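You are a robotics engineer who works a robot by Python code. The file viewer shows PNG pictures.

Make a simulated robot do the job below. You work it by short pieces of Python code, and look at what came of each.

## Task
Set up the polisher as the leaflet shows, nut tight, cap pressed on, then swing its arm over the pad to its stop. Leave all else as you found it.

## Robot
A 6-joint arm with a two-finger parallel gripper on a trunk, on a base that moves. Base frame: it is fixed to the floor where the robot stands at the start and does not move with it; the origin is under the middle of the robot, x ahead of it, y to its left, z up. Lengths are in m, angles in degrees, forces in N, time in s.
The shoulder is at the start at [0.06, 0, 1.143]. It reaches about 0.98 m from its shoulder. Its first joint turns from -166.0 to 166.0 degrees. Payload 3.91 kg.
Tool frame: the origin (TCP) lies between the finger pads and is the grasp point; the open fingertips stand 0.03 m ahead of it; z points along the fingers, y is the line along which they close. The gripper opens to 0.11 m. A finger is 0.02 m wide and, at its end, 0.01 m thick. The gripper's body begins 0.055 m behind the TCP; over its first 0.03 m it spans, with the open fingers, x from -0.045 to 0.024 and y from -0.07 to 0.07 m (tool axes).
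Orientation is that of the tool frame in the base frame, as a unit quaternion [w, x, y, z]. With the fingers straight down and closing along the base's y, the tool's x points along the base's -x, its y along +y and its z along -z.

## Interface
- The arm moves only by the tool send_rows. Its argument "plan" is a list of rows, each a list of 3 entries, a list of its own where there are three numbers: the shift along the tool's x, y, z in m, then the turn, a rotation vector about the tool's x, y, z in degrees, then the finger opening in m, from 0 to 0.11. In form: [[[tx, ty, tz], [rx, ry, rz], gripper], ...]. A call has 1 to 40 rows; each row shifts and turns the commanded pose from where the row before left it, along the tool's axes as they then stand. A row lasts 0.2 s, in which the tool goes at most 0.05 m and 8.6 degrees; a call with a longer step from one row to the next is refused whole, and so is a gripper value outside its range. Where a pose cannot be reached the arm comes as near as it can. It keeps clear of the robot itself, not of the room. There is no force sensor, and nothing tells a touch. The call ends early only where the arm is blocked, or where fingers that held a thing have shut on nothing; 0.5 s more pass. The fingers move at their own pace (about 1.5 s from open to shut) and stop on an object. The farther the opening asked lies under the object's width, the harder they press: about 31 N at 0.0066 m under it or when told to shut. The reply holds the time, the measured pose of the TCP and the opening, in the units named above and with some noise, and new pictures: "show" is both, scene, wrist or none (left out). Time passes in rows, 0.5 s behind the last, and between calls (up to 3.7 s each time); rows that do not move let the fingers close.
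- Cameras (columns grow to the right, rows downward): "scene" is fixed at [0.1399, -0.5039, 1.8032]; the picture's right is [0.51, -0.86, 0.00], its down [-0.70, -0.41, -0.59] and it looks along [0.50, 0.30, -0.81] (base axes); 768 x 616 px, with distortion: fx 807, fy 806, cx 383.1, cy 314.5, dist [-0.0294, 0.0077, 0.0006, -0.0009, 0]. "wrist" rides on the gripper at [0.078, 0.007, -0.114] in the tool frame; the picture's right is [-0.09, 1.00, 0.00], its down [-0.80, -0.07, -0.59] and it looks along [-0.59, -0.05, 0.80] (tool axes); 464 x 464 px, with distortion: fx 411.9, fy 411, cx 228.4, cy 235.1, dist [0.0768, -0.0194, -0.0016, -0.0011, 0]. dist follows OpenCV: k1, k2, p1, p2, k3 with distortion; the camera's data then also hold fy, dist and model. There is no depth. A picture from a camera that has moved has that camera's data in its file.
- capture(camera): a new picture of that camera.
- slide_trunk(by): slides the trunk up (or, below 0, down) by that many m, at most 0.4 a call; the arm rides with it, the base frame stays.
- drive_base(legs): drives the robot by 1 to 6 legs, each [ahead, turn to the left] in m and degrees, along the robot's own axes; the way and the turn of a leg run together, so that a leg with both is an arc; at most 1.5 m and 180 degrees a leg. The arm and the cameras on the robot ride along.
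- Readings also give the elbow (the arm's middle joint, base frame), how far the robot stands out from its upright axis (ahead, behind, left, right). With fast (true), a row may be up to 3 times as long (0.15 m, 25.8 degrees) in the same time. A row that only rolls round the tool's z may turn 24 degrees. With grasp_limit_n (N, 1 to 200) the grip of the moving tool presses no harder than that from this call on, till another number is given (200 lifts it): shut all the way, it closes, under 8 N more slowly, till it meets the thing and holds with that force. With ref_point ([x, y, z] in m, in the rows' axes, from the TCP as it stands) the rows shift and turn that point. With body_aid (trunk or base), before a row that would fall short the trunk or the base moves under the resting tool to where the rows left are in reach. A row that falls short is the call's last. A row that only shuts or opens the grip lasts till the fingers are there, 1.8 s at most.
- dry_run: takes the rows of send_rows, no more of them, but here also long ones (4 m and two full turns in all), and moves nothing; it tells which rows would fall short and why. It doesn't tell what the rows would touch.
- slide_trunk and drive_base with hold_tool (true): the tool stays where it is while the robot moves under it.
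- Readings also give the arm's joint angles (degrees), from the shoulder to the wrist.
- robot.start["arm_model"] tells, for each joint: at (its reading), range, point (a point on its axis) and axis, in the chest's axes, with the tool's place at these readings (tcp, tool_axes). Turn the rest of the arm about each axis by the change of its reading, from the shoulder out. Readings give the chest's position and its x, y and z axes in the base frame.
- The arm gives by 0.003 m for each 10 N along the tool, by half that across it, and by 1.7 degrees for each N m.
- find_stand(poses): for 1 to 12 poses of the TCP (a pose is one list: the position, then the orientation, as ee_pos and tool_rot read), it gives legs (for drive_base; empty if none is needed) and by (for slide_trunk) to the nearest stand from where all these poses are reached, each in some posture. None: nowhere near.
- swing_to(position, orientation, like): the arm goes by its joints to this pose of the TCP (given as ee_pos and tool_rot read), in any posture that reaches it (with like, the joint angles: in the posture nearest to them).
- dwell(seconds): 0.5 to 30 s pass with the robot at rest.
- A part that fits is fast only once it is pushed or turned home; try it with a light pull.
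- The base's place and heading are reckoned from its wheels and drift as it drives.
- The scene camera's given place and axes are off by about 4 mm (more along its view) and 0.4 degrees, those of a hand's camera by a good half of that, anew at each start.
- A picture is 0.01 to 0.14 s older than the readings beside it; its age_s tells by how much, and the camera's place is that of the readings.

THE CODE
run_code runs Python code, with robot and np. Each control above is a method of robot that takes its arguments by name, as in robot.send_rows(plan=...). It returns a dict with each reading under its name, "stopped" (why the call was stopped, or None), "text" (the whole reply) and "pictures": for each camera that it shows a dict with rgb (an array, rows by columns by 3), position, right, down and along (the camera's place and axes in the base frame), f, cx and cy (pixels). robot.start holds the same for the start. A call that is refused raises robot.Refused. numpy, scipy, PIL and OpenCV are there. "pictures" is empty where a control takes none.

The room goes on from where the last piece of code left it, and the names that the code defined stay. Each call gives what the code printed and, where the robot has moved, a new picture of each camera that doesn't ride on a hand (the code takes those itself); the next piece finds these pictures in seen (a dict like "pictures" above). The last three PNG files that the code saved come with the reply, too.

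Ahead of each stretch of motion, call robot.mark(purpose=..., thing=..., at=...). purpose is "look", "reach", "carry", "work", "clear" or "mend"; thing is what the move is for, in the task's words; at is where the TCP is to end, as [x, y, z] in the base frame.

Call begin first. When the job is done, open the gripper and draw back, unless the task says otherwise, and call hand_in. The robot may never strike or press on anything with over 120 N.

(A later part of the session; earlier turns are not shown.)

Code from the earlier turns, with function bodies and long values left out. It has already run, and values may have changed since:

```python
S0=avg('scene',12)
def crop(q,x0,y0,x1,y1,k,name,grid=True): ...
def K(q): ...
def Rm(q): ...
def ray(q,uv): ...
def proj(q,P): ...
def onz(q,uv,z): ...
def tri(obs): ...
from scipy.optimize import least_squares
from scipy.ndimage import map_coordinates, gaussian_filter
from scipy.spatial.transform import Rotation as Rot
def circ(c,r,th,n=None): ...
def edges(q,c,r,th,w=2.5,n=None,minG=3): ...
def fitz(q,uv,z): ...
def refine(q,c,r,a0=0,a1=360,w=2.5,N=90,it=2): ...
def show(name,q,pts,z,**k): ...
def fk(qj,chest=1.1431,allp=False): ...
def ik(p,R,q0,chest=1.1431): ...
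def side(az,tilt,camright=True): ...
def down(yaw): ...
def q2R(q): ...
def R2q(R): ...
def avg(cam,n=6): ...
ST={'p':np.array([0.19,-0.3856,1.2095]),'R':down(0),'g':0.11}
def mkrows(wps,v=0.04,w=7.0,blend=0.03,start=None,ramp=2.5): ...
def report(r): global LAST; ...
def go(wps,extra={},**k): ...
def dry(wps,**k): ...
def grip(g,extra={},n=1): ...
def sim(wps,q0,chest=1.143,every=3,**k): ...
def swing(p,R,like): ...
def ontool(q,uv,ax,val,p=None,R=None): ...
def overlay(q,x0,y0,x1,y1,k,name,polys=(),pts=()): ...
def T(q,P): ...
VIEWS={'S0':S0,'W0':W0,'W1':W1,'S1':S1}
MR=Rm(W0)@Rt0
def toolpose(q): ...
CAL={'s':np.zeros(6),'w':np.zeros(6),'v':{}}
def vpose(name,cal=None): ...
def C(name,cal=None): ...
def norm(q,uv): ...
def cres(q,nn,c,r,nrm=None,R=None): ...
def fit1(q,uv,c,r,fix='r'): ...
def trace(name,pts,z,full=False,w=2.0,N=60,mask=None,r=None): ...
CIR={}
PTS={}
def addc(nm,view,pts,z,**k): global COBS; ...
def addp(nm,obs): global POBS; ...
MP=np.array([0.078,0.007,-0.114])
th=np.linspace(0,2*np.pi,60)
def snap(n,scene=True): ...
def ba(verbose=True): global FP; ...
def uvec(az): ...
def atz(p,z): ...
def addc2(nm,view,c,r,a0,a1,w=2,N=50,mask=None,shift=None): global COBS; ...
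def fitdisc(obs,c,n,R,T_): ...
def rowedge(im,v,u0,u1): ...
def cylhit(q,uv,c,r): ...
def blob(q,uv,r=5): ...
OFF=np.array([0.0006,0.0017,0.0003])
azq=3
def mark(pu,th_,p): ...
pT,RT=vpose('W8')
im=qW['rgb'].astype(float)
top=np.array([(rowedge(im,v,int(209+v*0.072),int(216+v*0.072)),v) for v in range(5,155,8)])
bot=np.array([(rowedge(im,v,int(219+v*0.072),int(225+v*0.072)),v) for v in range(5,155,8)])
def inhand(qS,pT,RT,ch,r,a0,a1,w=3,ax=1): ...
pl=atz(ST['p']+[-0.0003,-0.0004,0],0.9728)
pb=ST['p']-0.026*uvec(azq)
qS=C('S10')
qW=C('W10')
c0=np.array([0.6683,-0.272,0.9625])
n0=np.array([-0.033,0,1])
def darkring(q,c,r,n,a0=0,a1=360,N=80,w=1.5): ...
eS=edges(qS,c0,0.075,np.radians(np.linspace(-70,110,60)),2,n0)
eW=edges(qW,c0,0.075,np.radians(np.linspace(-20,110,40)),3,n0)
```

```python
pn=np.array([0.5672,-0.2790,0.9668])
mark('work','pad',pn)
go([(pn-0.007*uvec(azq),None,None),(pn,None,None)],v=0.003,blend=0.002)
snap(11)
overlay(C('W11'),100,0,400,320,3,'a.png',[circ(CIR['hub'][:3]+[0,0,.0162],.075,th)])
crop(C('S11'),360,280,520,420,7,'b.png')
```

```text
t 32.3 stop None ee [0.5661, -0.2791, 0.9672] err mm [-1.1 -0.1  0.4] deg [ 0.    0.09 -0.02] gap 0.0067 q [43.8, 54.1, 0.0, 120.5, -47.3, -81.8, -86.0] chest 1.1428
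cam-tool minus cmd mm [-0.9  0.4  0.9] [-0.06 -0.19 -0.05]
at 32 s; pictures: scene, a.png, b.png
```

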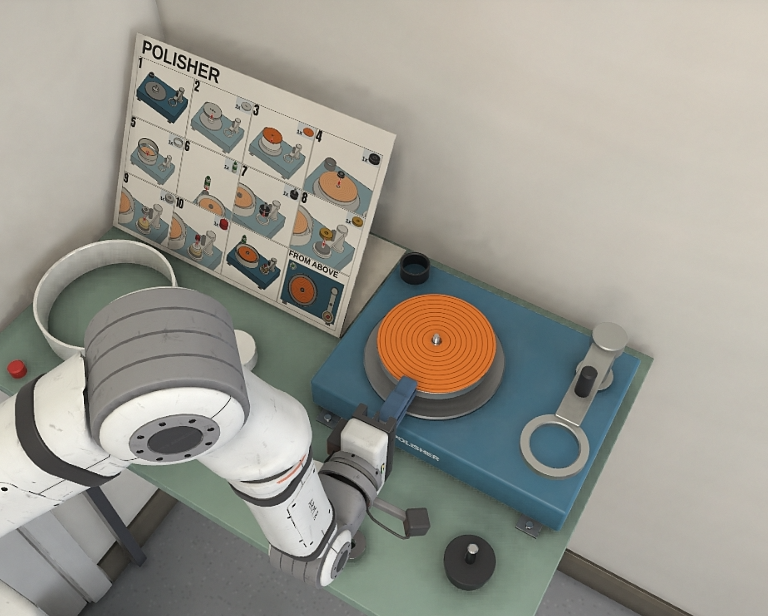

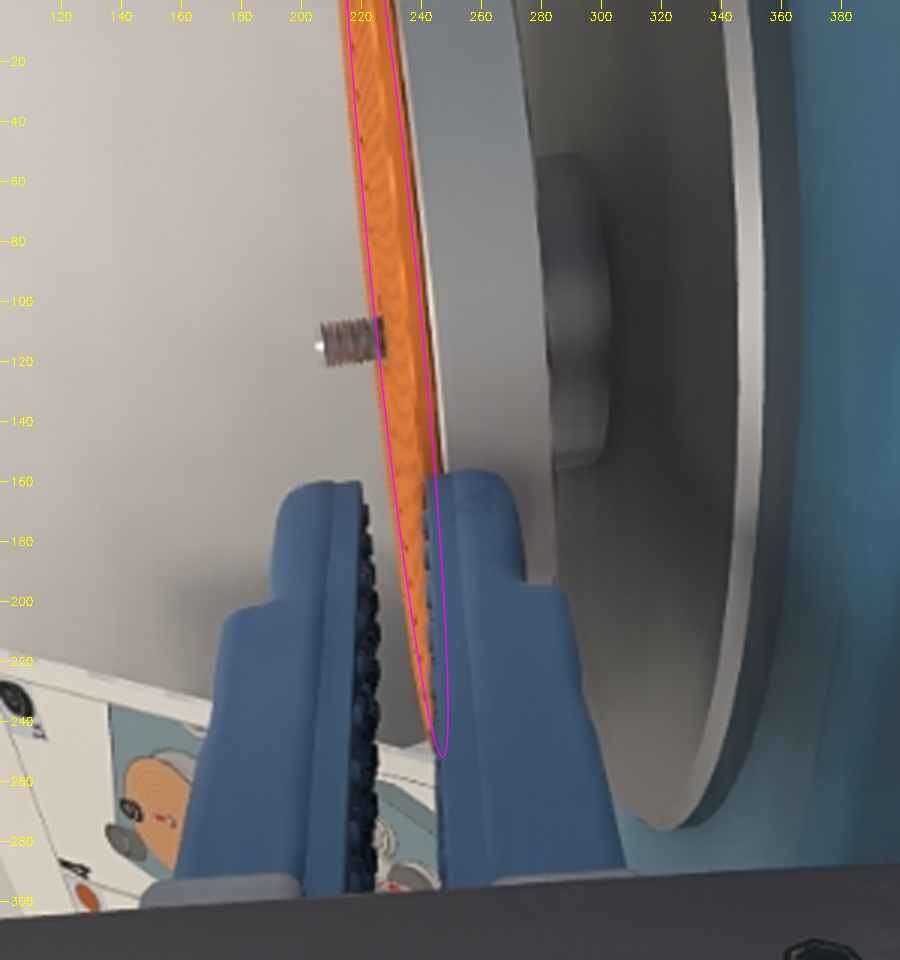

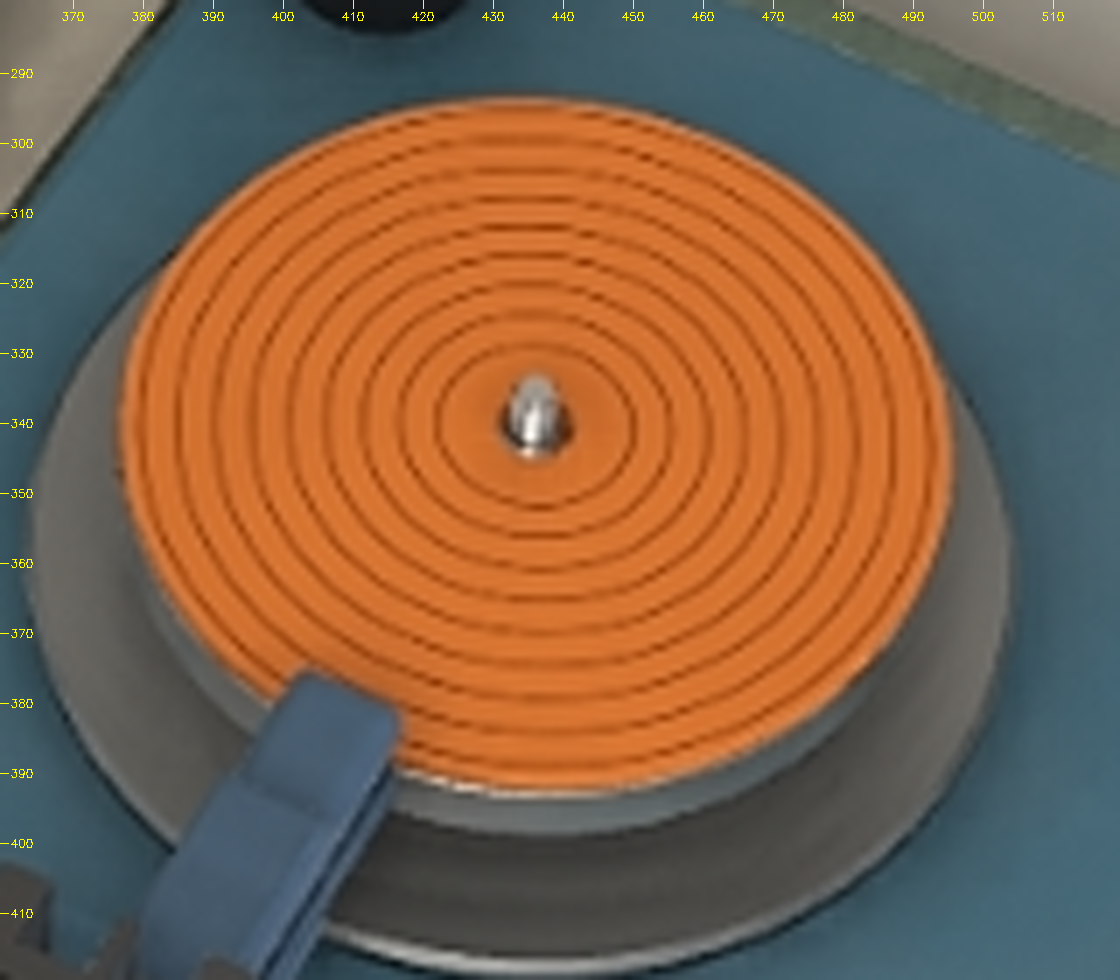

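```python
qS=C('S11');qW=C('W11')
c0=np.array([0.6708,-0.272,0.961]);n0=np.array([0,0,1.])
eS=edges(qS,c0,0.075,np.radians(np.linspace(-70,110,60)),2,n0)
eW=edges(qW,c0,0.075,np.radians(np.linspace(-20,90,40)),3,n0);eW=eW[(abs(eW[:,1]-114)>12)]
im=qW['rgb'].astype(float)
sat=im[...,0]-im[...,2]
bot=np.array([(np.max(np.where(sat[v,200:260]>35))+200.5,v) for v in range(5,155,12)])
print(fitdisc([(qS,eS,0),(qW,eW,0),(qW,bot,1)],c0,n0,0.075,0.0027))
pb_=np.array([(rowedge(im,v,265,290),v) for v in range(5,155,30)]);print('platen underside',[cylhit(qW,uv,c0,0.075)[2].round(4) for uv in pb_])
zt=0.8607;Sc=C('S0')
b=onz(Sc,(163.3,437.3),zt);print('bottle',b)
nut=onz(Sc,(123.7,422.8),zt+0.013);print('nut',nut)
overlay(Sc,105,390,195,460,10,'a.png',[circ(b,0.018,th),circ(b+[0,0,.055],0.018,th),circ(b+[0,0,.077],0.009,th),circ(nut,.014,th),circ(nut-[0,0,.013],.014,th)])
def jsim(q0,q1,n=11):
    for u in np.linspace(0,1,n):
        p_,R_=fk(np.array(q0)*(1-u)+np.array(q1)*u);print(round(u,1),p_.round(3),R_[:,2].round(2),'cam',(p_+R_@MP).round(3))
qa,_=ik(np.array([0.53,-0.27,1.03]),side(3,15),LAST['joint angles']);qb,e=ik(atz(nut-OFF,0.99),down(130),[-7,20,0,110,0,50,-123]);print(qa,qb,e);jsim(qa,qb)
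```

```text
res 0.16999415208243498
[ 0.6713 -0.2721  0.9618  0.0011  0.0017  0.0029]
platen underside [np.float64(0.9456), np.float64(0.9456), np.float64(0.9454), np.float64(0.9456), np.float64(0.9454)]
bottle [ 0.418  -0.0118  0.8607]
nut [0.4041 0.0393 0.8737]
[ 45.8482  37.7607   0.     129.8964 -52.1329 -67.1298 -79.9449] [  -6.2337   17.2234    0.      137.7004   -0.004    25.0698 -123.7693] 7.459212545536085e-12
0.0 [ 0.53 -0.27  1.03] [ 0.96  0.05 -0.26] cam [ 0.422 -0.354  1.053]
0.1 [ 0.544 -0.248  1.017] [ 0.92  0.02 -0.38] cam [ 0.44  -0.329  1.061]
0.2 [ 0.552 -0.224  1.006] [ 0.87 -0.01 -0.49] cam [ 0.455 -0.301  1.068]
0.3 [ 0.553 -0.198  0.997] [ 0.8  -0.03 -0.6 ] cam [ 0.467 -0.272  1.076]
0.4 [ 0.549 -0.169  0.988] [ 0.72 -0.05 -0.7 ] cam [ 0.476 -0.24   1.082]
0.5 [ 0.538 -0.138  0.982] [ 0.62 -0.06 -0.78] cam [ 0.481 -0.207  1.088]
0.6 [ 0.522 -0.105  0.978] [ 0.52 -0.06 -0.85] cam [ 0.483 -0.172  1.093]
0.7 [ 0.5   -0.07   0.977] [ 0.4  -0.05 -0.92] cam [ 0.48  -0.136  1.097]
0.8 [ 0.472 -0.034  0.978] [ 0.27 -0.04 -0.96] cam [ 0.474 -0.1    1.1  ]
0.9 [0.44  0.002 0.982] [ 0.14 -0.02 -0.99] cam [ 0.463 -0.063  1.102]
1.0 [0.404 0.038 0.99 ] [-0. -0. -1.] cam [ 0.448 -0.027  1.104]
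at 32 s; pictures: a.png
```

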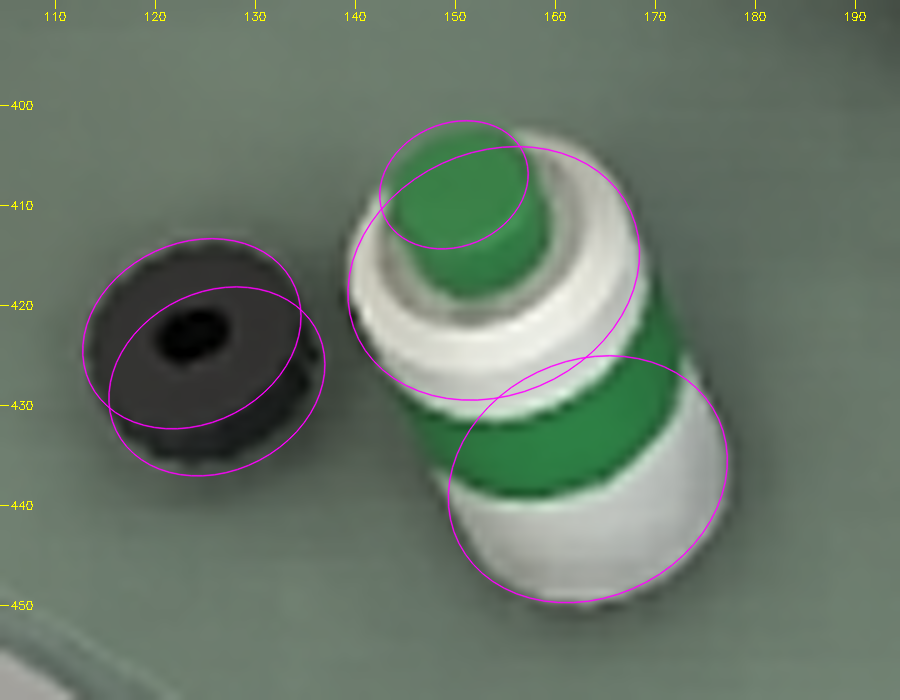

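```python
mark('clear','pad',[0.53,-0.27,1.03])
go([(ST['p']+[-0.02,0,0.01],None,None),([0.53,-0.27,1.03],side(3,15),0.045)],v=0.03,blend=0.01)
mark('reach','nut',atz(nut-OFF,0.892))
swing(atz(nut-OFF,1.0),down(130),qb)
snap(12)
overlay(C('W12'),0,0,464,320,3,'a.png',[circ(b,0.018,th),circ(b+[0,0,.075],0.009,th),circ(nut,.014,th),circ(nut-[0,0,.013],.014,th),circ(CIR['ringtop'][:3],CIR['ringtop'][3],th)])
```

```text
t 33.7 stop None ee [0.5297, -0.2688, 1.0298] err mm [-0.3  1.2 -0.2] deg [-0.09 -0.17 -0.21] gap 0.0444 q [45.8, 37.9, 0.0, 130.1, -51.8, -67.3, -80.3] chest 1.1428
t 36.5 stop None ee [0.4029, 0.0387, 1.0007] err mm [-0.6  1.1  0.7] deg [-0.1   0.05  0.1 ] gap 0.0444 q [-6.5, 15.7, 0.0, 137.4, -0.5, 27.0, -123.1] chest 1.1428
cam-tool minus cmd mm [0.8 2.5 1.2] [-0.27 -0.01  0.06]
at 36 s; pictures: scene, a.png
```

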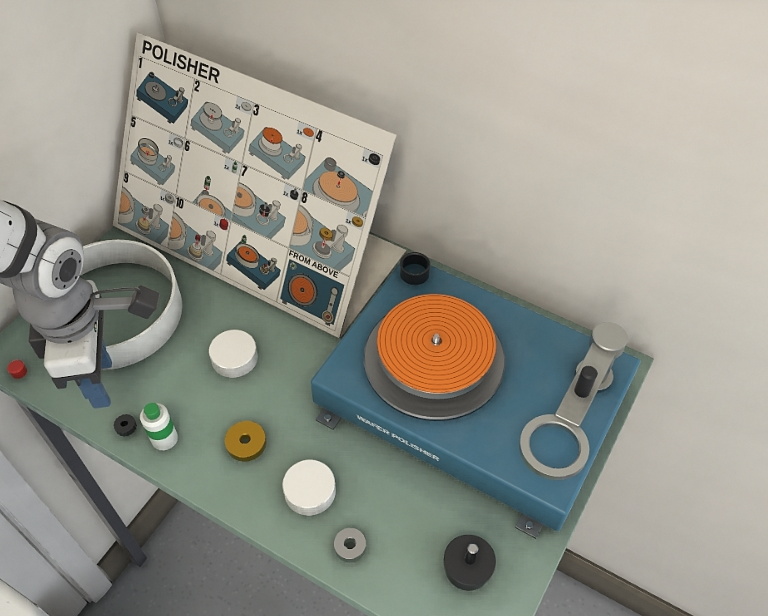

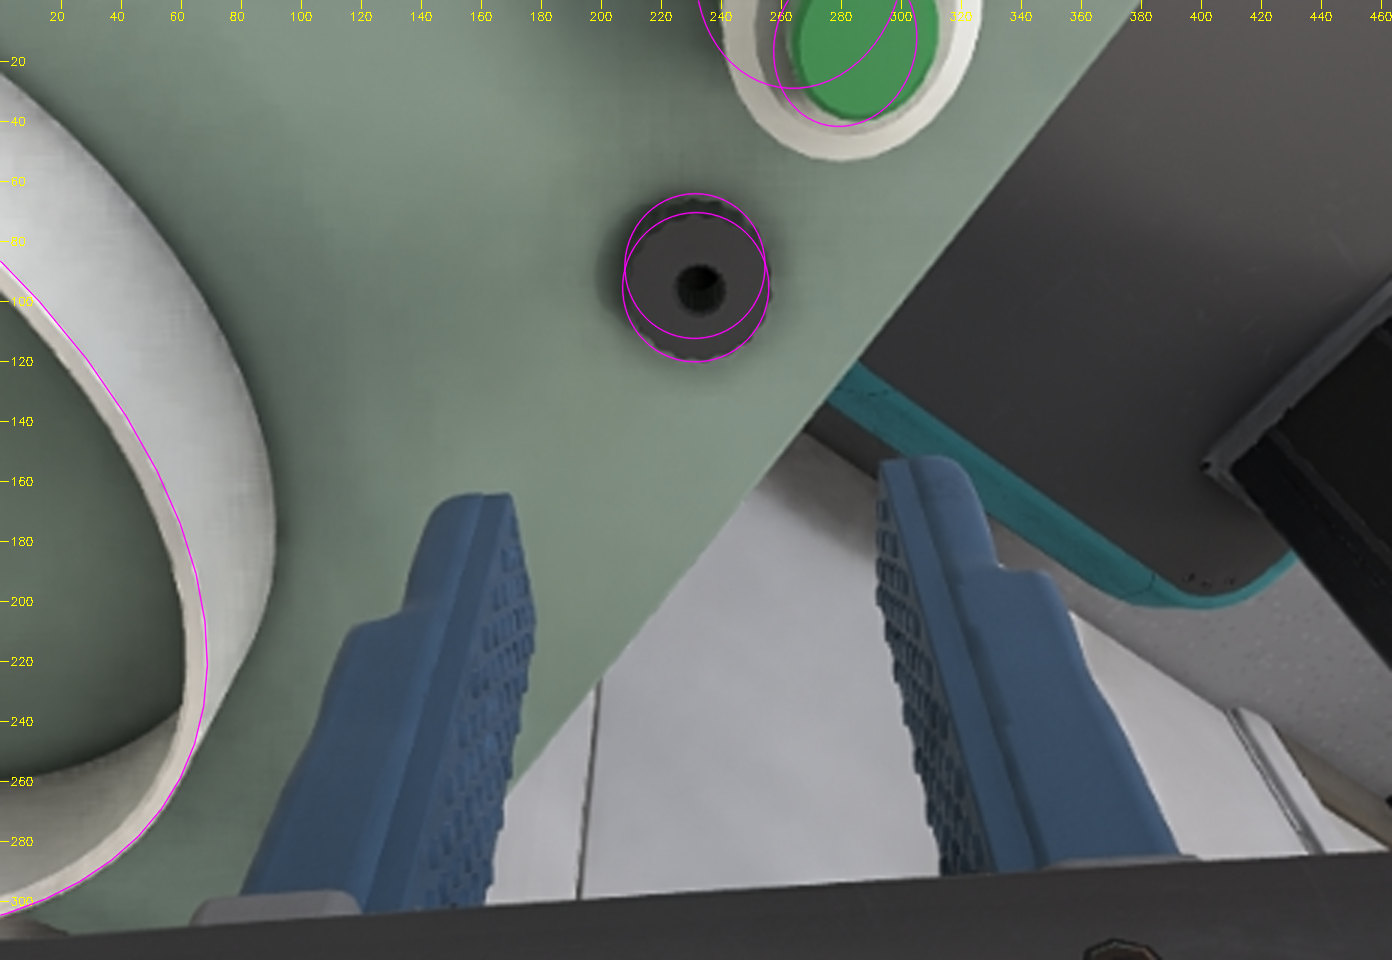

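```python
print(blob(S0,(123.7,423),5),blob(VIEWS['W12'],(233,96),12))
addp('nut',[('S0',blob(S0,(123.7,423),5)),('W12',(233,96))])
addp('bcap',[('S0',(150.6,408.6)),('W12',(288.5,12))])
addc2('ringtop','W12',CIR['ringtop'][:3],CIR['ringtop'][3],185,250,w=2)
addc2('ringlow','W12',CIR['ringlow'][:3],CIR['ringlow'][3],215,265,w=3)
ba(['nut','bcap','ringtop','ringlow','hub','tip'])
nut=PTS['nut'];b=atz(PTS['bcap'],zt)
def bright(q,g=0.55):
    q=dict(q);q['rgb']=(255*(q['rgb']/255.)**g).astype(np.uint8);return q
overlay(bright(C('W12')),190,50,275,135,10,'a.png',[circ(nut,.0135,th),circ(atz(nut,zt),.0135,th)])
overlay(bright(C('S0')),105,390,195,460,10,'b.png',[circ(b,0.018,th),circ(b+[0,0,.058],0.018,th),circ(PTS['bcap'],0.009,th),circ(nut,.0135,th),circ(atz(nut,zt),.0135,th)])
print(vpose('W12')[0]-ST['p'])
```

```text
[123.7831 423.0523] [233.0768  95.3887]
cost 79.4 scene [-3.0989 -0.3032  1.1125] [-0.1149 -0.5455 -0.0122] wrist [ 0.3436 -2.252   2.3795] [ 0.0086 -0.1525  0.1362] fp [0.0095 0.0282]
hub [ 0.6714 -0.2717  0.9443] D 0.0519 sd [1.1 0.6 0.6 0.1]
ringtop [0.5388 0.1814 0.9107] D 0.1959 sd [0.6 1.  0.6 0.3]
ringlow [0.5387 0.1812 0.8611] D 0.1963 sd [0.6 1.  0.6 0.3]
tip [ 0.6717 -0.2717  0.9732]
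nut [0.404  0.0389 0.8738]
bcap [ 0.4175 -0.0142  0.9391]
[0.001  0.0026 0.0008]
at 36 s; pictures: a.png, b.png
```

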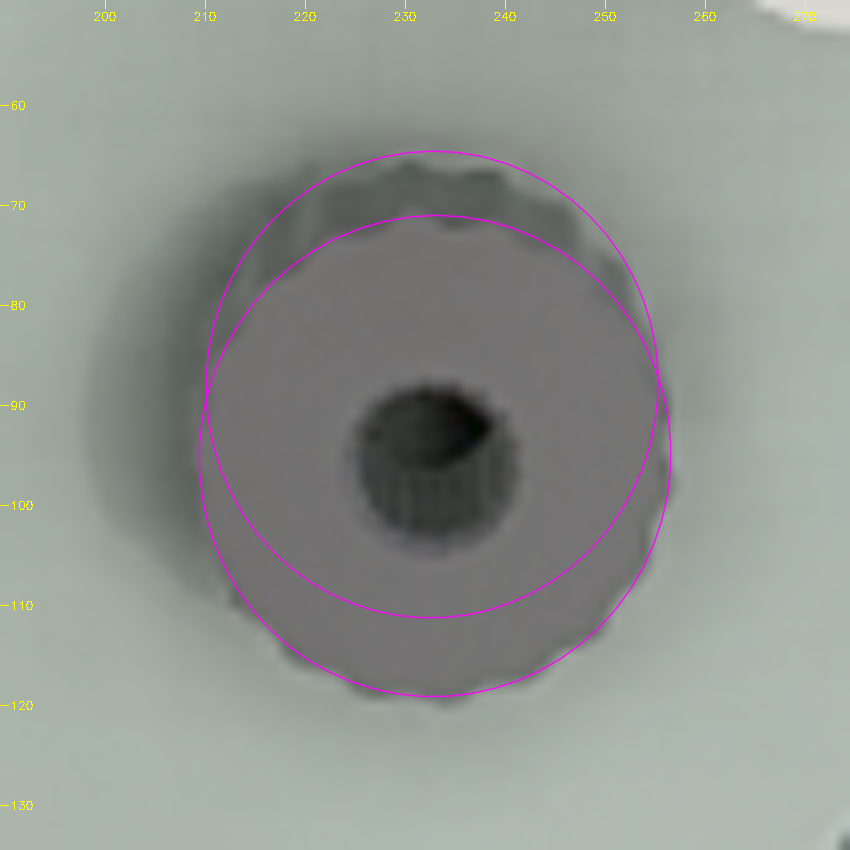

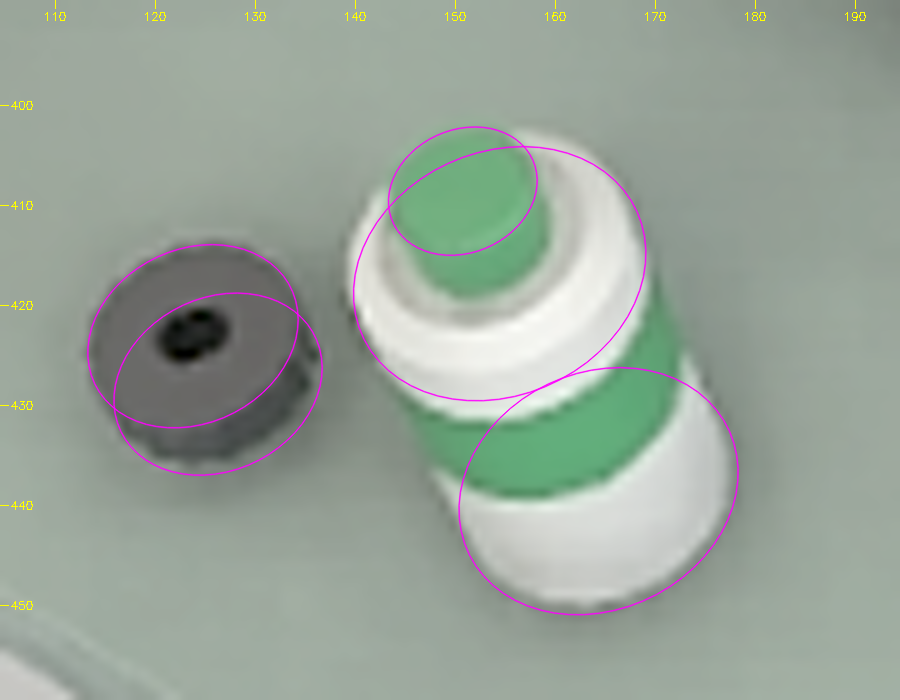

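```python
OFF=np.array([0.0008,0.0019,0.0005])
pgn=atz(nut-OFF,0.8918)
go([(pgn,None,None)],v=0.025)
snap(13,False)
grip(0.0)
snap(14,False)
hub=CIR['hub'][:3]-OFF
crop(bright(C('W13')),130,90,350,260,5,'a.png');crop(bright(C('W14')),130,90,350,260,5,'b.png')
wp=[(atz(pgn,1.025),None,None),(atz(hub,1.025),down(142),None),(atz(hub,1.012),None,None)]
sim(wp,LAST['joint angles'],blend=0.04)
```

```text
t 38.2 stop None ee [0.4037, 0.0383, 0.8918] err mm [0.5 1.3 0. ] deg [-0.1   0.05  0.1 ] gap 0.0444 q [-6.4, 33.3, 0.0, 137.8, -1.4, 8.9, -122.3] chest 1.1428
cam-tool minus cmd mm [1.1 1.9 1.8] [-0.17 -0.04  0.02]
t 39.0 stop None ee [0.4023, 0.0373, 0.8922] err mm [-0.9  0.3  0.4] deg [-0.1   0.05  0.1 ] gap 0.0259 q [-6.3, 33.3, 0.0, 137.9, -1.4, 8.8, -122.4] chest 1.1428
cam-tool minus cmd mm [0.6 1.6 1.6] [-0.17 -0.07  0.05]
0 [0.403 0.037 0.9  ] [  -6.   32.    0.  138.   -0.   10. -124.] 0.0
3 [0.405 0.035 1.002] [  -6.   15.    0.  137.   -0.   27. -124.] 0.0
6 [ 0.475 -0.047  1.025] [   6.   20.    0.  124.   -0.   36. -140.] 0.0
9 [ 0.553 -0.136  1.025] [  15.   29.    0.  107.   -0.   43. -152.] 0.0
12 [ 0.63  -0.226  1.025] [  22.   41.    0.   85.   -0.   54. -162.] 0.0
15 [ 0.671 -0.274  1.012] [  24.   50.    0.   70.   -0.   60. -166.] 0.0
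at 39 s; pictures: scene, a.png, b.png
```

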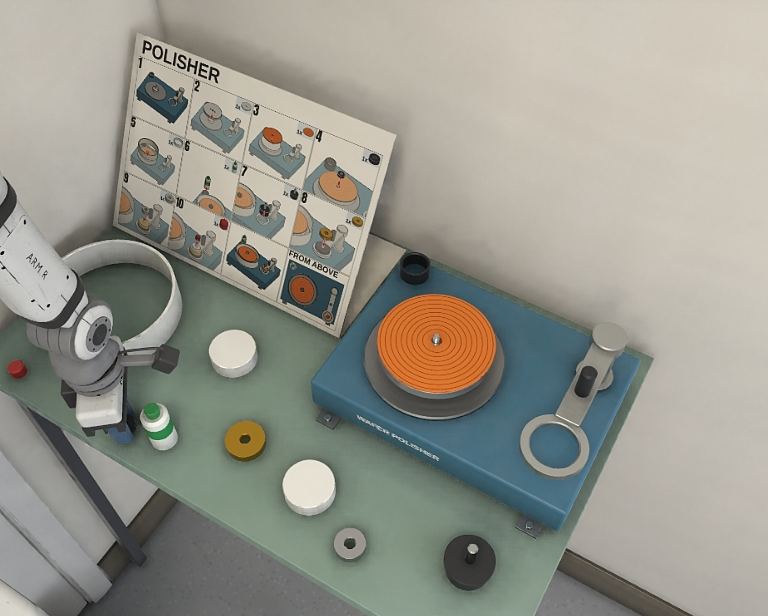

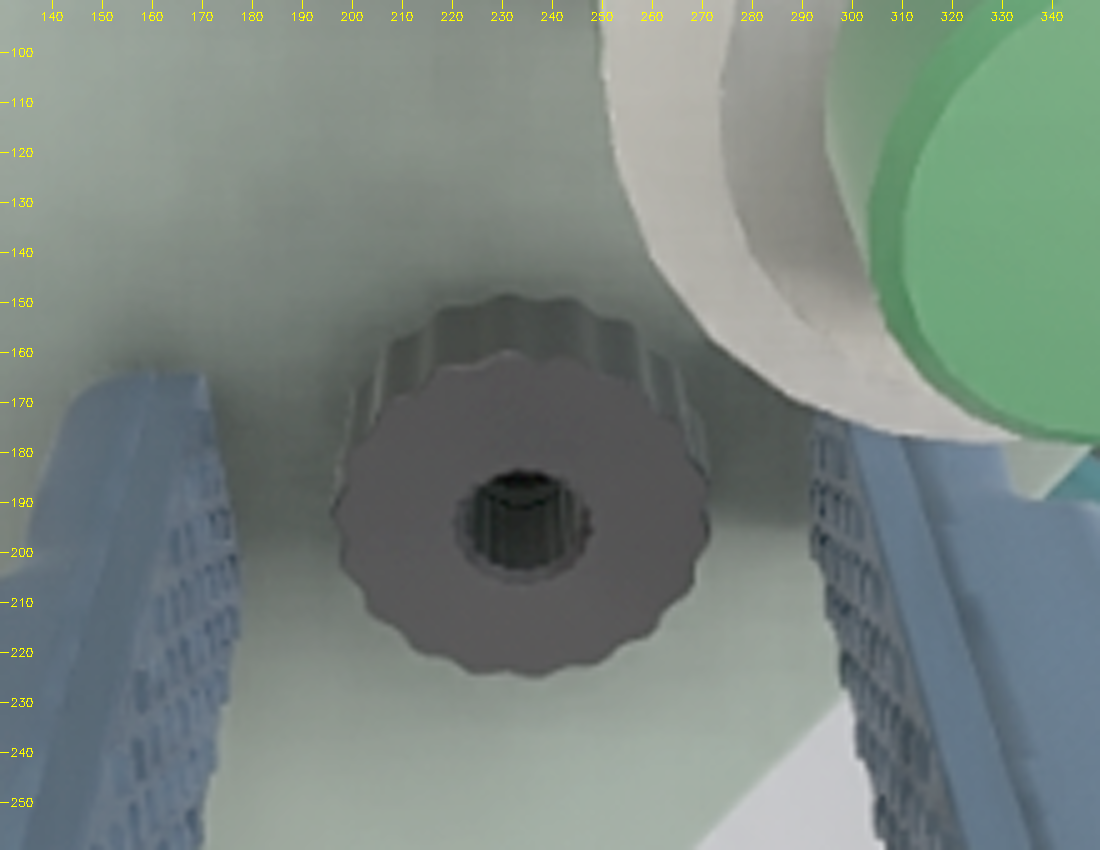

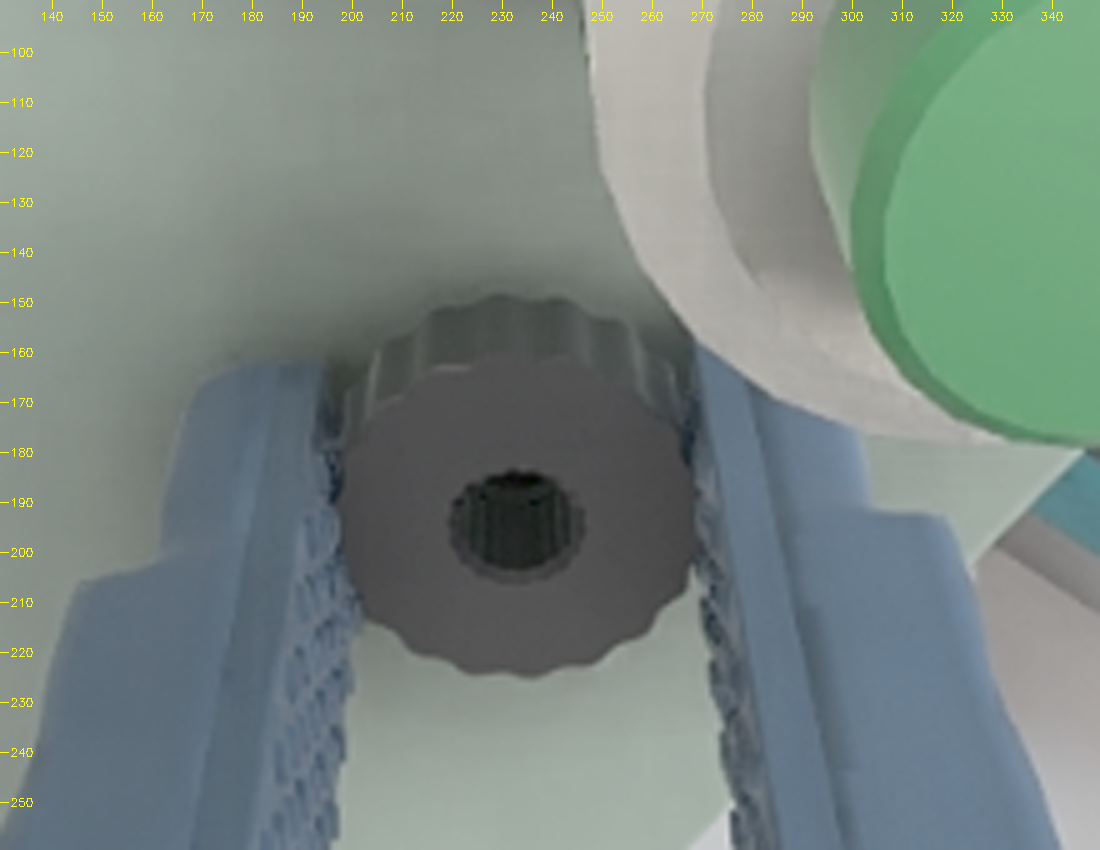

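```python
mark('carry','nut',atz(hub,1.003))
go([(atz(pgn,1.02),None,None),(atz(hub,1.047),down(142),None)],blend=0.04)
snap(15)
overlay(C('W15'),100,40,370,260,4.5,'a.png',[circ(PTS['tip'],.004,th),circ(atz(CIR['hub'],0.9607),.0177,th),circ(atz(CIR['hub'],0.9607),.0312,th)])
crop(C('S15'),380,260,500,380,8,'b.png')
print(ontool(C('W14'),(233,193.8),2,0.0192))
```

```text
t 42.7 stop None ee [0.6697, -0.2729, 1.0466] err mm [-0.9  0.7 -0.4] deg [-0.07 -0.22 -0.03] gap 0.0259 q [24.2, 47.5, 0.0, 69.4, 0.1, 62.9, -166.2] chest 1.1428
cam-tool minus cmd mm [-0.2  1.6 -0.3] [-0.04 -0.32 -0.15]
[ 0.0001 -0.0003  0.0192]
at 43 s; pictures: scene, a.png, b.png
```

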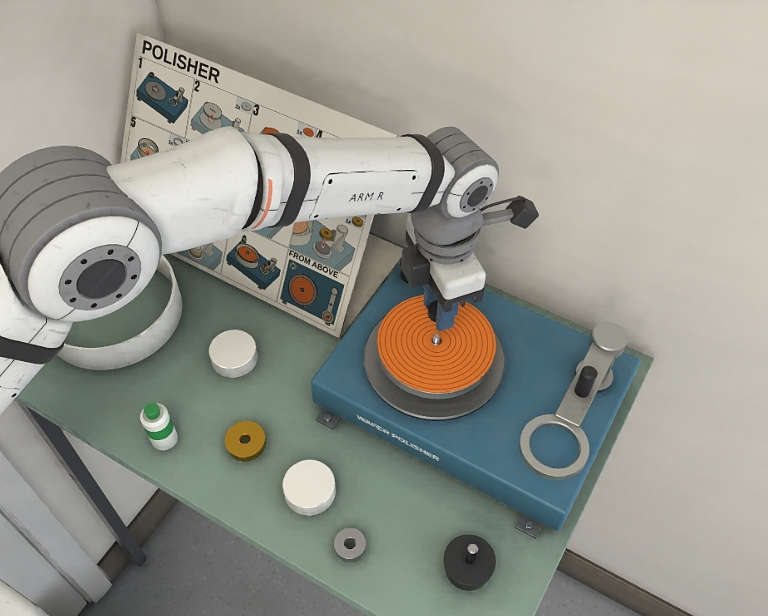

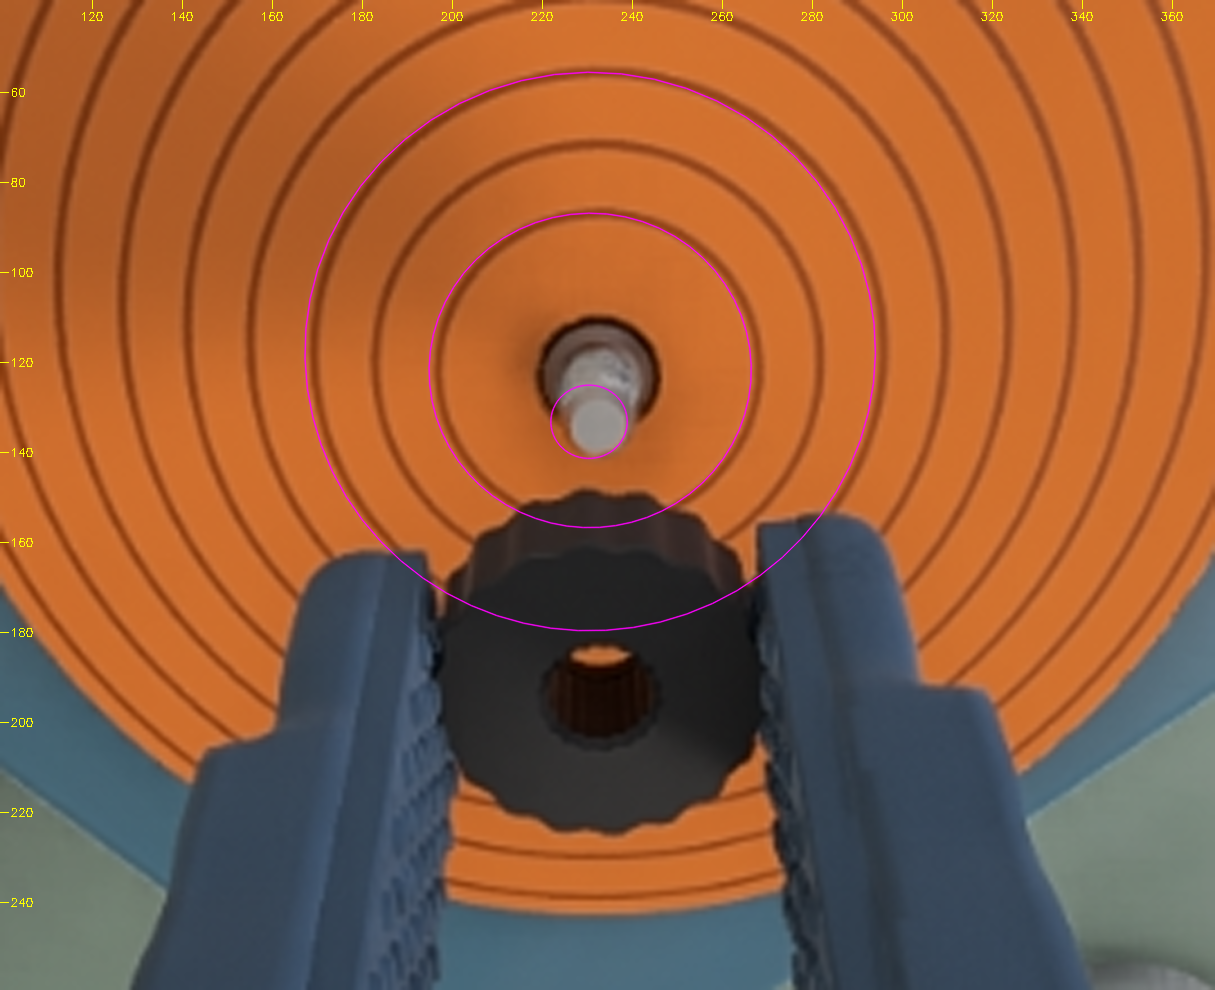

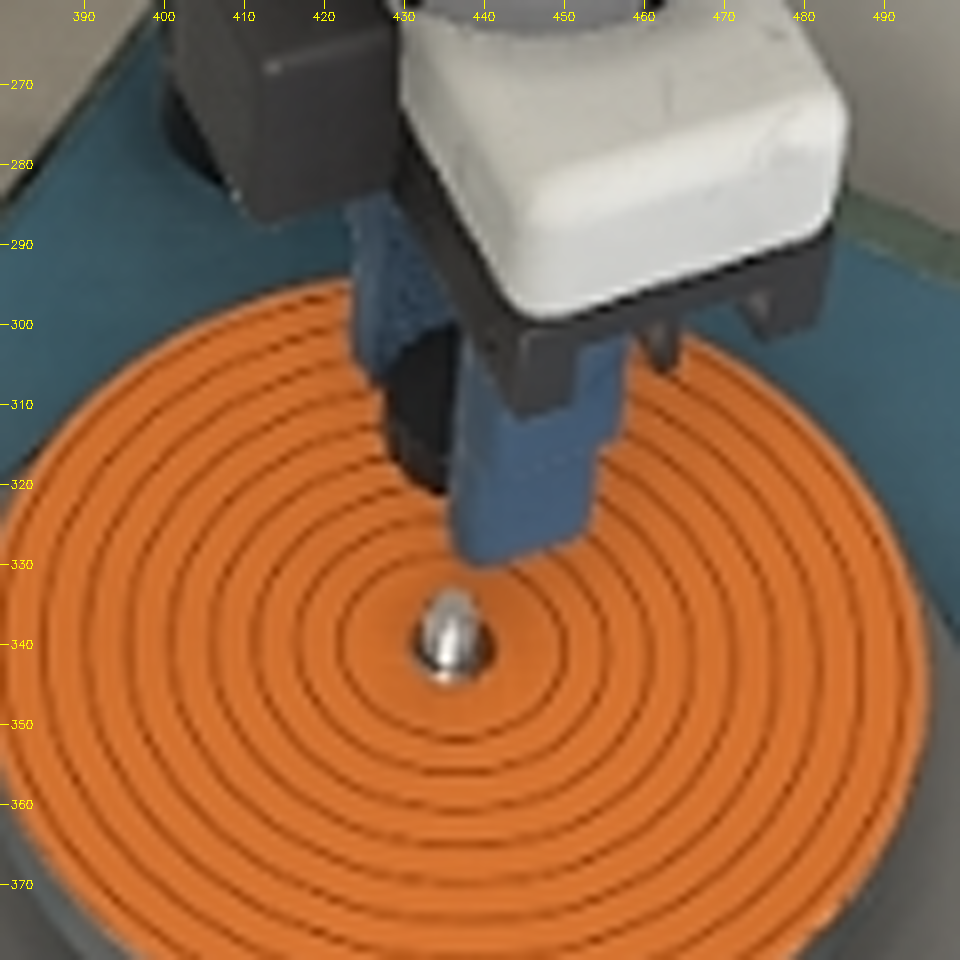

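```python
def toolcam(name):
    q=dict(VIEWS[name]);q['position']=MP+CAL['w'][:3];q['right'],q['down'],q['along']=MR@Rot.from_rotvec(CAL['w'][3:]).as_matrix().T;q['cp']=np.zeros(3);q['cR']=np.eye(3);return q
RINGS=0.0177+0.00675*np.arange(7)
def padpose(name,c0,free=False):
    q=toolcam(name);c=np.array(c0,float);n=np.array([0,0,1.]);im=q['rgb'].astype(float)
    for w_ in (6,2):
        es=[]
        for r_ in RINGS:
            e=darkring(q,c,r_,n,N=120,w=w_);e=e[(e[:,0]>3)&(e[:,0]<460)&(e[:,1]>3)&(e[:,1]<280)]
            px=im[e[:,1].round().astype(int),e[:,0].round().astype(int)];e=e[(px[:,0]>px[:,2]+40)&~((e[:,0]>120)&(e[:,0]<350)&(e[:,1]>143))];es.append(norm(q,e) if len(e) else None)
        def f(x): return np.concatenate([cres(q,nn,x[:3],r_,[x[3],x[4],1]) for nn,r_ in zip(es,RINGS) if nn is not None])
        s=least_squares(f,np.r_[c,n[:2]],x_scale=.001,loss='soft_l1',f_scale=.3);c=s.x[:3];n=np.r_[s.x[3:],1]
    print('pad in tool mm',(c*1e3).round(2),'tilt',np.degrees(n[:2]).round(2),'res',np.median(abs(s.fun)).round(2),len(s.fun));return c
c15=padpose('W15',[0,0.0008,0.086])
tipT=ontool(toolcam('W15'),(232.3,134.2),2,c15[2]-0.0125);print(tipT)
nutT=ontool(toolcam('W15'),(233,193.8),2,0.0192);print(nutT)
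print(ST['R']@(tipT-nutT),toolpose(VIEWS['W15'])[1]@(tipT-nutT))
```

```text
pad in tool mm [ 0.1   0.22 86.3 ] tilt [0.07 0.21] res 0.1 484
[-0.0001  0.      0.0738]
[ 0.0001 -0.0003  0.0192]
[-0.0003 -0.0001 -0.0546] [ 0.     -0.0002 -0.0546]
at 43 s; pictures: none, as the robot has not moved
```

```python
ps=atz(ST['p']+[-0.0001,-0.0002,0],0.9995)
go([(atz(ps,1.009),None,None),(ps,None,None)],v=0.009,ramp=3.5)
snap(16,False)
c16=padpose('W16',[0,0,0.0388]);print('expected',(ST['p'][2]-0.9607)*1e3)
crop(bright(C('W16')),130,90,350,260,5,'a.png')
```

```text
t 44.8 stop None ee [0.6696, -0.2726, 0.9997] err mm [-0.9  1.2  0.2] deg [-0.07 -0.22 -0.03] gap 0.0259 q [24.1, 50.7, 0.0, 71.1, 0.1, 58.1, -166.1] chest 1.1428
cam-tool minus cmd mm [-0.3  2.4  0.7] [ 0.16 -0.18 -0.14]
pad in tool mm [ 0.4   0.18 38.85] tilt [-0.09  0.32] res 0.1 371
expected 38.800000000000054
at 45 s; pictures: scene, a.png
```

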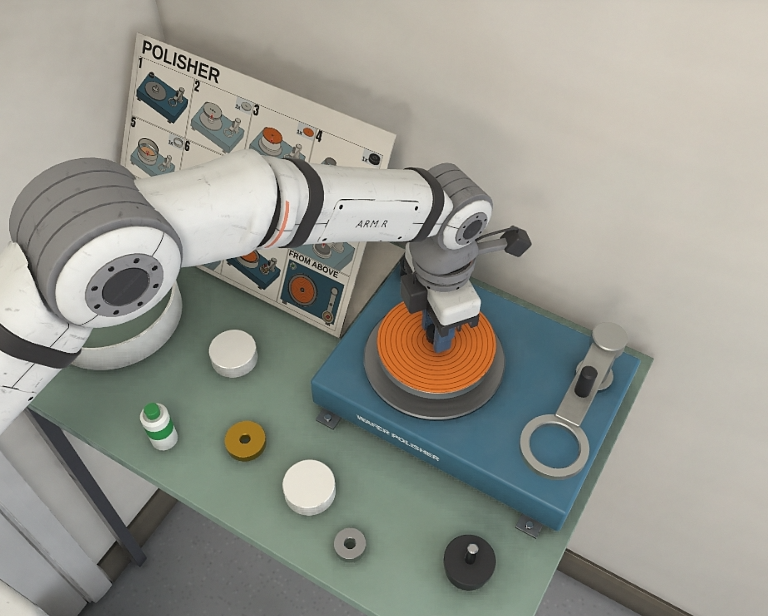

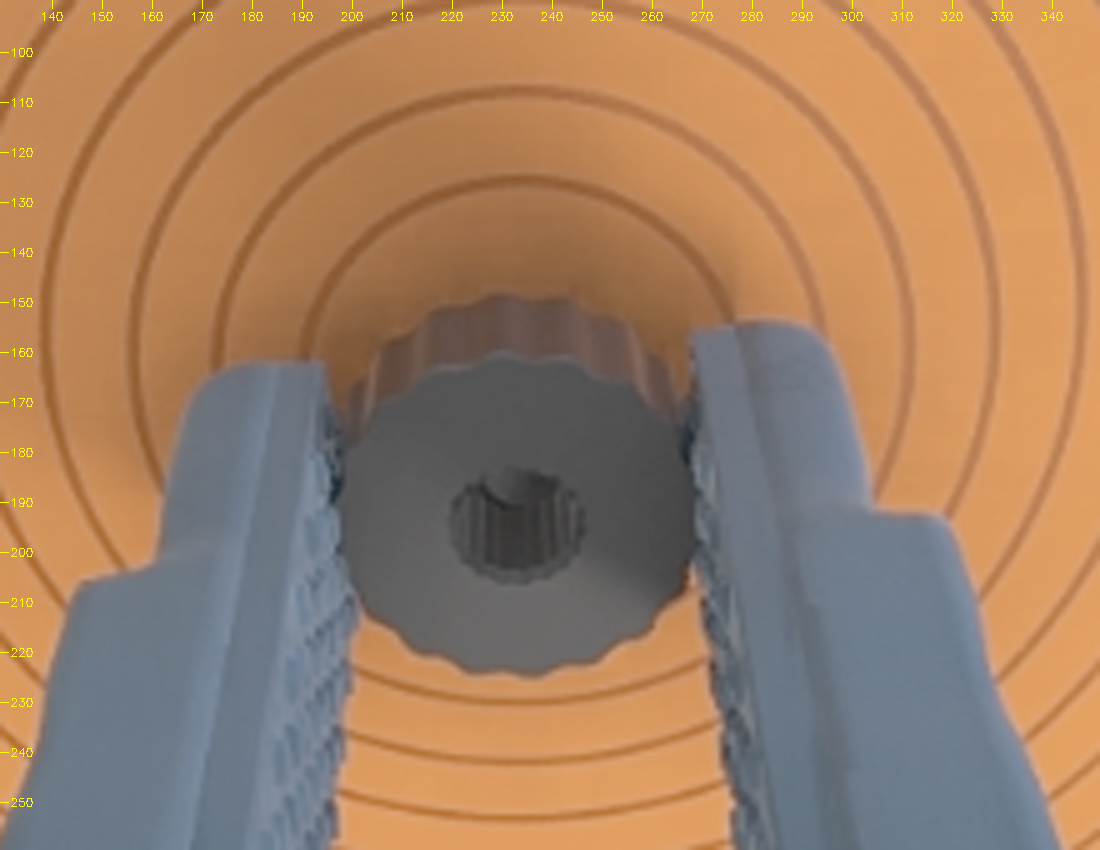

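```python
go([(atz(ps,0.9955),None,None)],v=0.003)
snap(17,False)
c17=padpose('W17',[0,0,0.036]);print('expected',(ST['p'][2]-0.9607)*1e3)
crop(bright(C('W17')),130,90,350,260,5,'a.png')
```

```text
t 45.7 stop None ee [0.6701, -0.2735, 0.9986] err mm [-0.4  0.3  3.1] deg [ 0.    0.   -0.07] gap 0.0259 q [24.1, 50.9, 0.0, 70.9, 0.0, 58.1, -166.0] chest 1.1429
cam-tool minus cmd mm [0.8 2.2 2.4] [-0.02 -0.15 -0.1 ]
pad in tool mm [ 0.52 -0.19 37.4 ] tilt [-0.01  0.18] res 0.13 373
expected 34.800000000000054
at 46 s; pictures: scene, a.png
```

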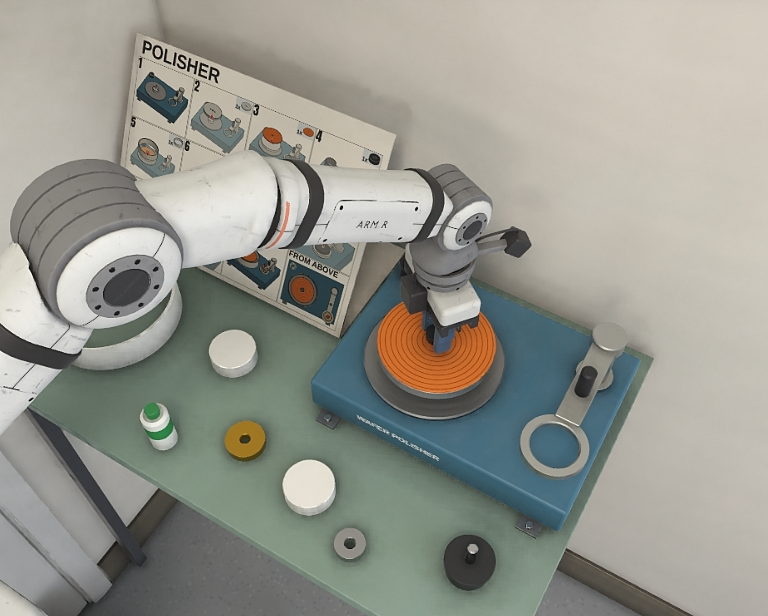

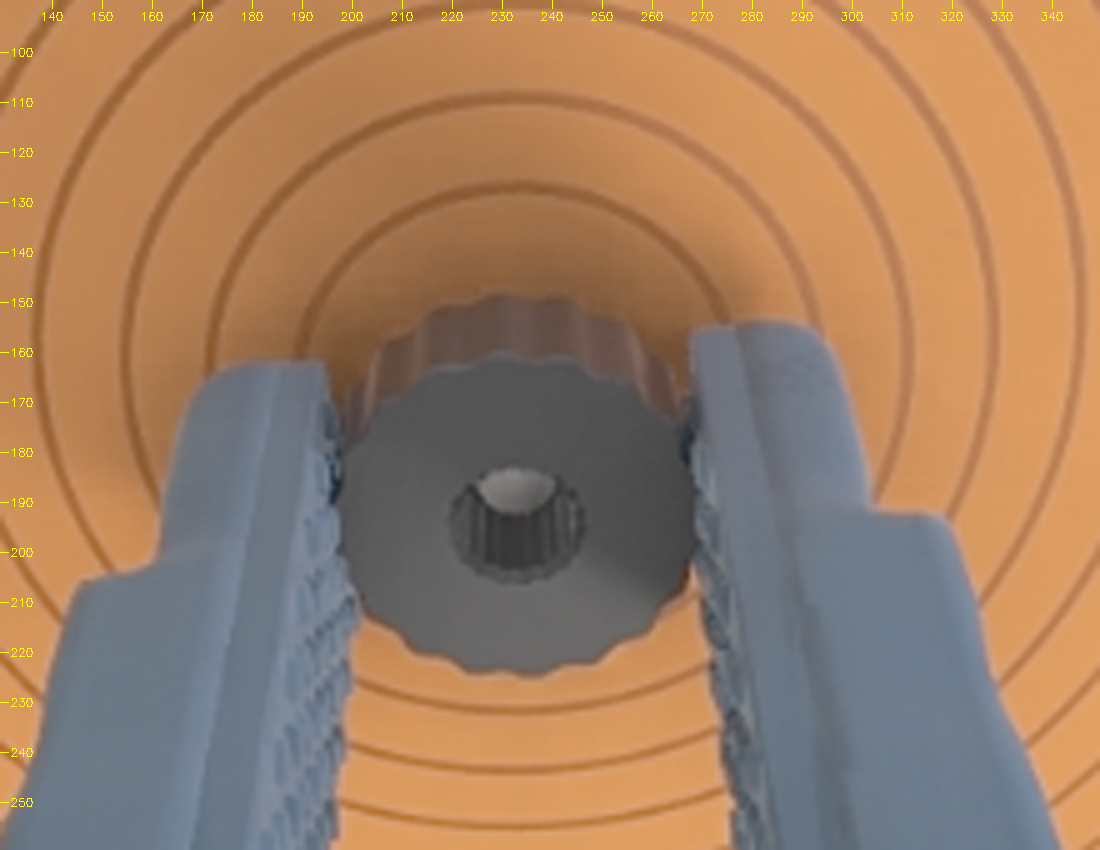

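```python
def twist(deg,dz,g=None,w=22):
    N=max(2,int(np.ceil(abs(deg)/w))+1);k=np.arange(N)+.5;sp=np.minimum(1,np.minimum(k,N-k)/1.0);sp/=sp.sum();g=ST['g'] if g is None else g
    r=robot.send_rows(plan=[[[0,0,float(dz*s)],[0,0,float(deg*s)],g] for s in sp])
    ST['p']=ST['p']+ST['R'][:,2]*dz;ST['R']=ST['R']@Rot.from_euler('z',deg,degrees=True).as_matrix();ST['g']=g
    if r['stopped']: print(r['text'])
    report(r);return r
mark('work','nut',atz(ps,0.992))
twist(170,0.0005)
snap(18,False)
c=padpose('W18',[0,0,0.036]);print('expected',(ST['p'][2]-0.9607)*1e3)
crop(bright(C('W18')),130,90,350,260,5,'a.png')
```

```text
t 48.0 stop None ee [0.671, -0.2729, 0.9982] err mm [0.5 0.9 3.2] deg [-0.06 -0.22 -0.02] gap 0.0259 q [24.1, 51.1, 0.0, 70.8, -0.1, 58.0, 3.9] chest 1.1428
cam-tool minus cmd mm [ 1.7 -0.   2.4] [-0.24 -0.04 -0.02]
pad in tool mm [-0.64 -0.32 36.82] tilt [0.18 0.34] res 0.13 369
expected 34.30000000000011
at 48 s; pictures: scene, a.png
```

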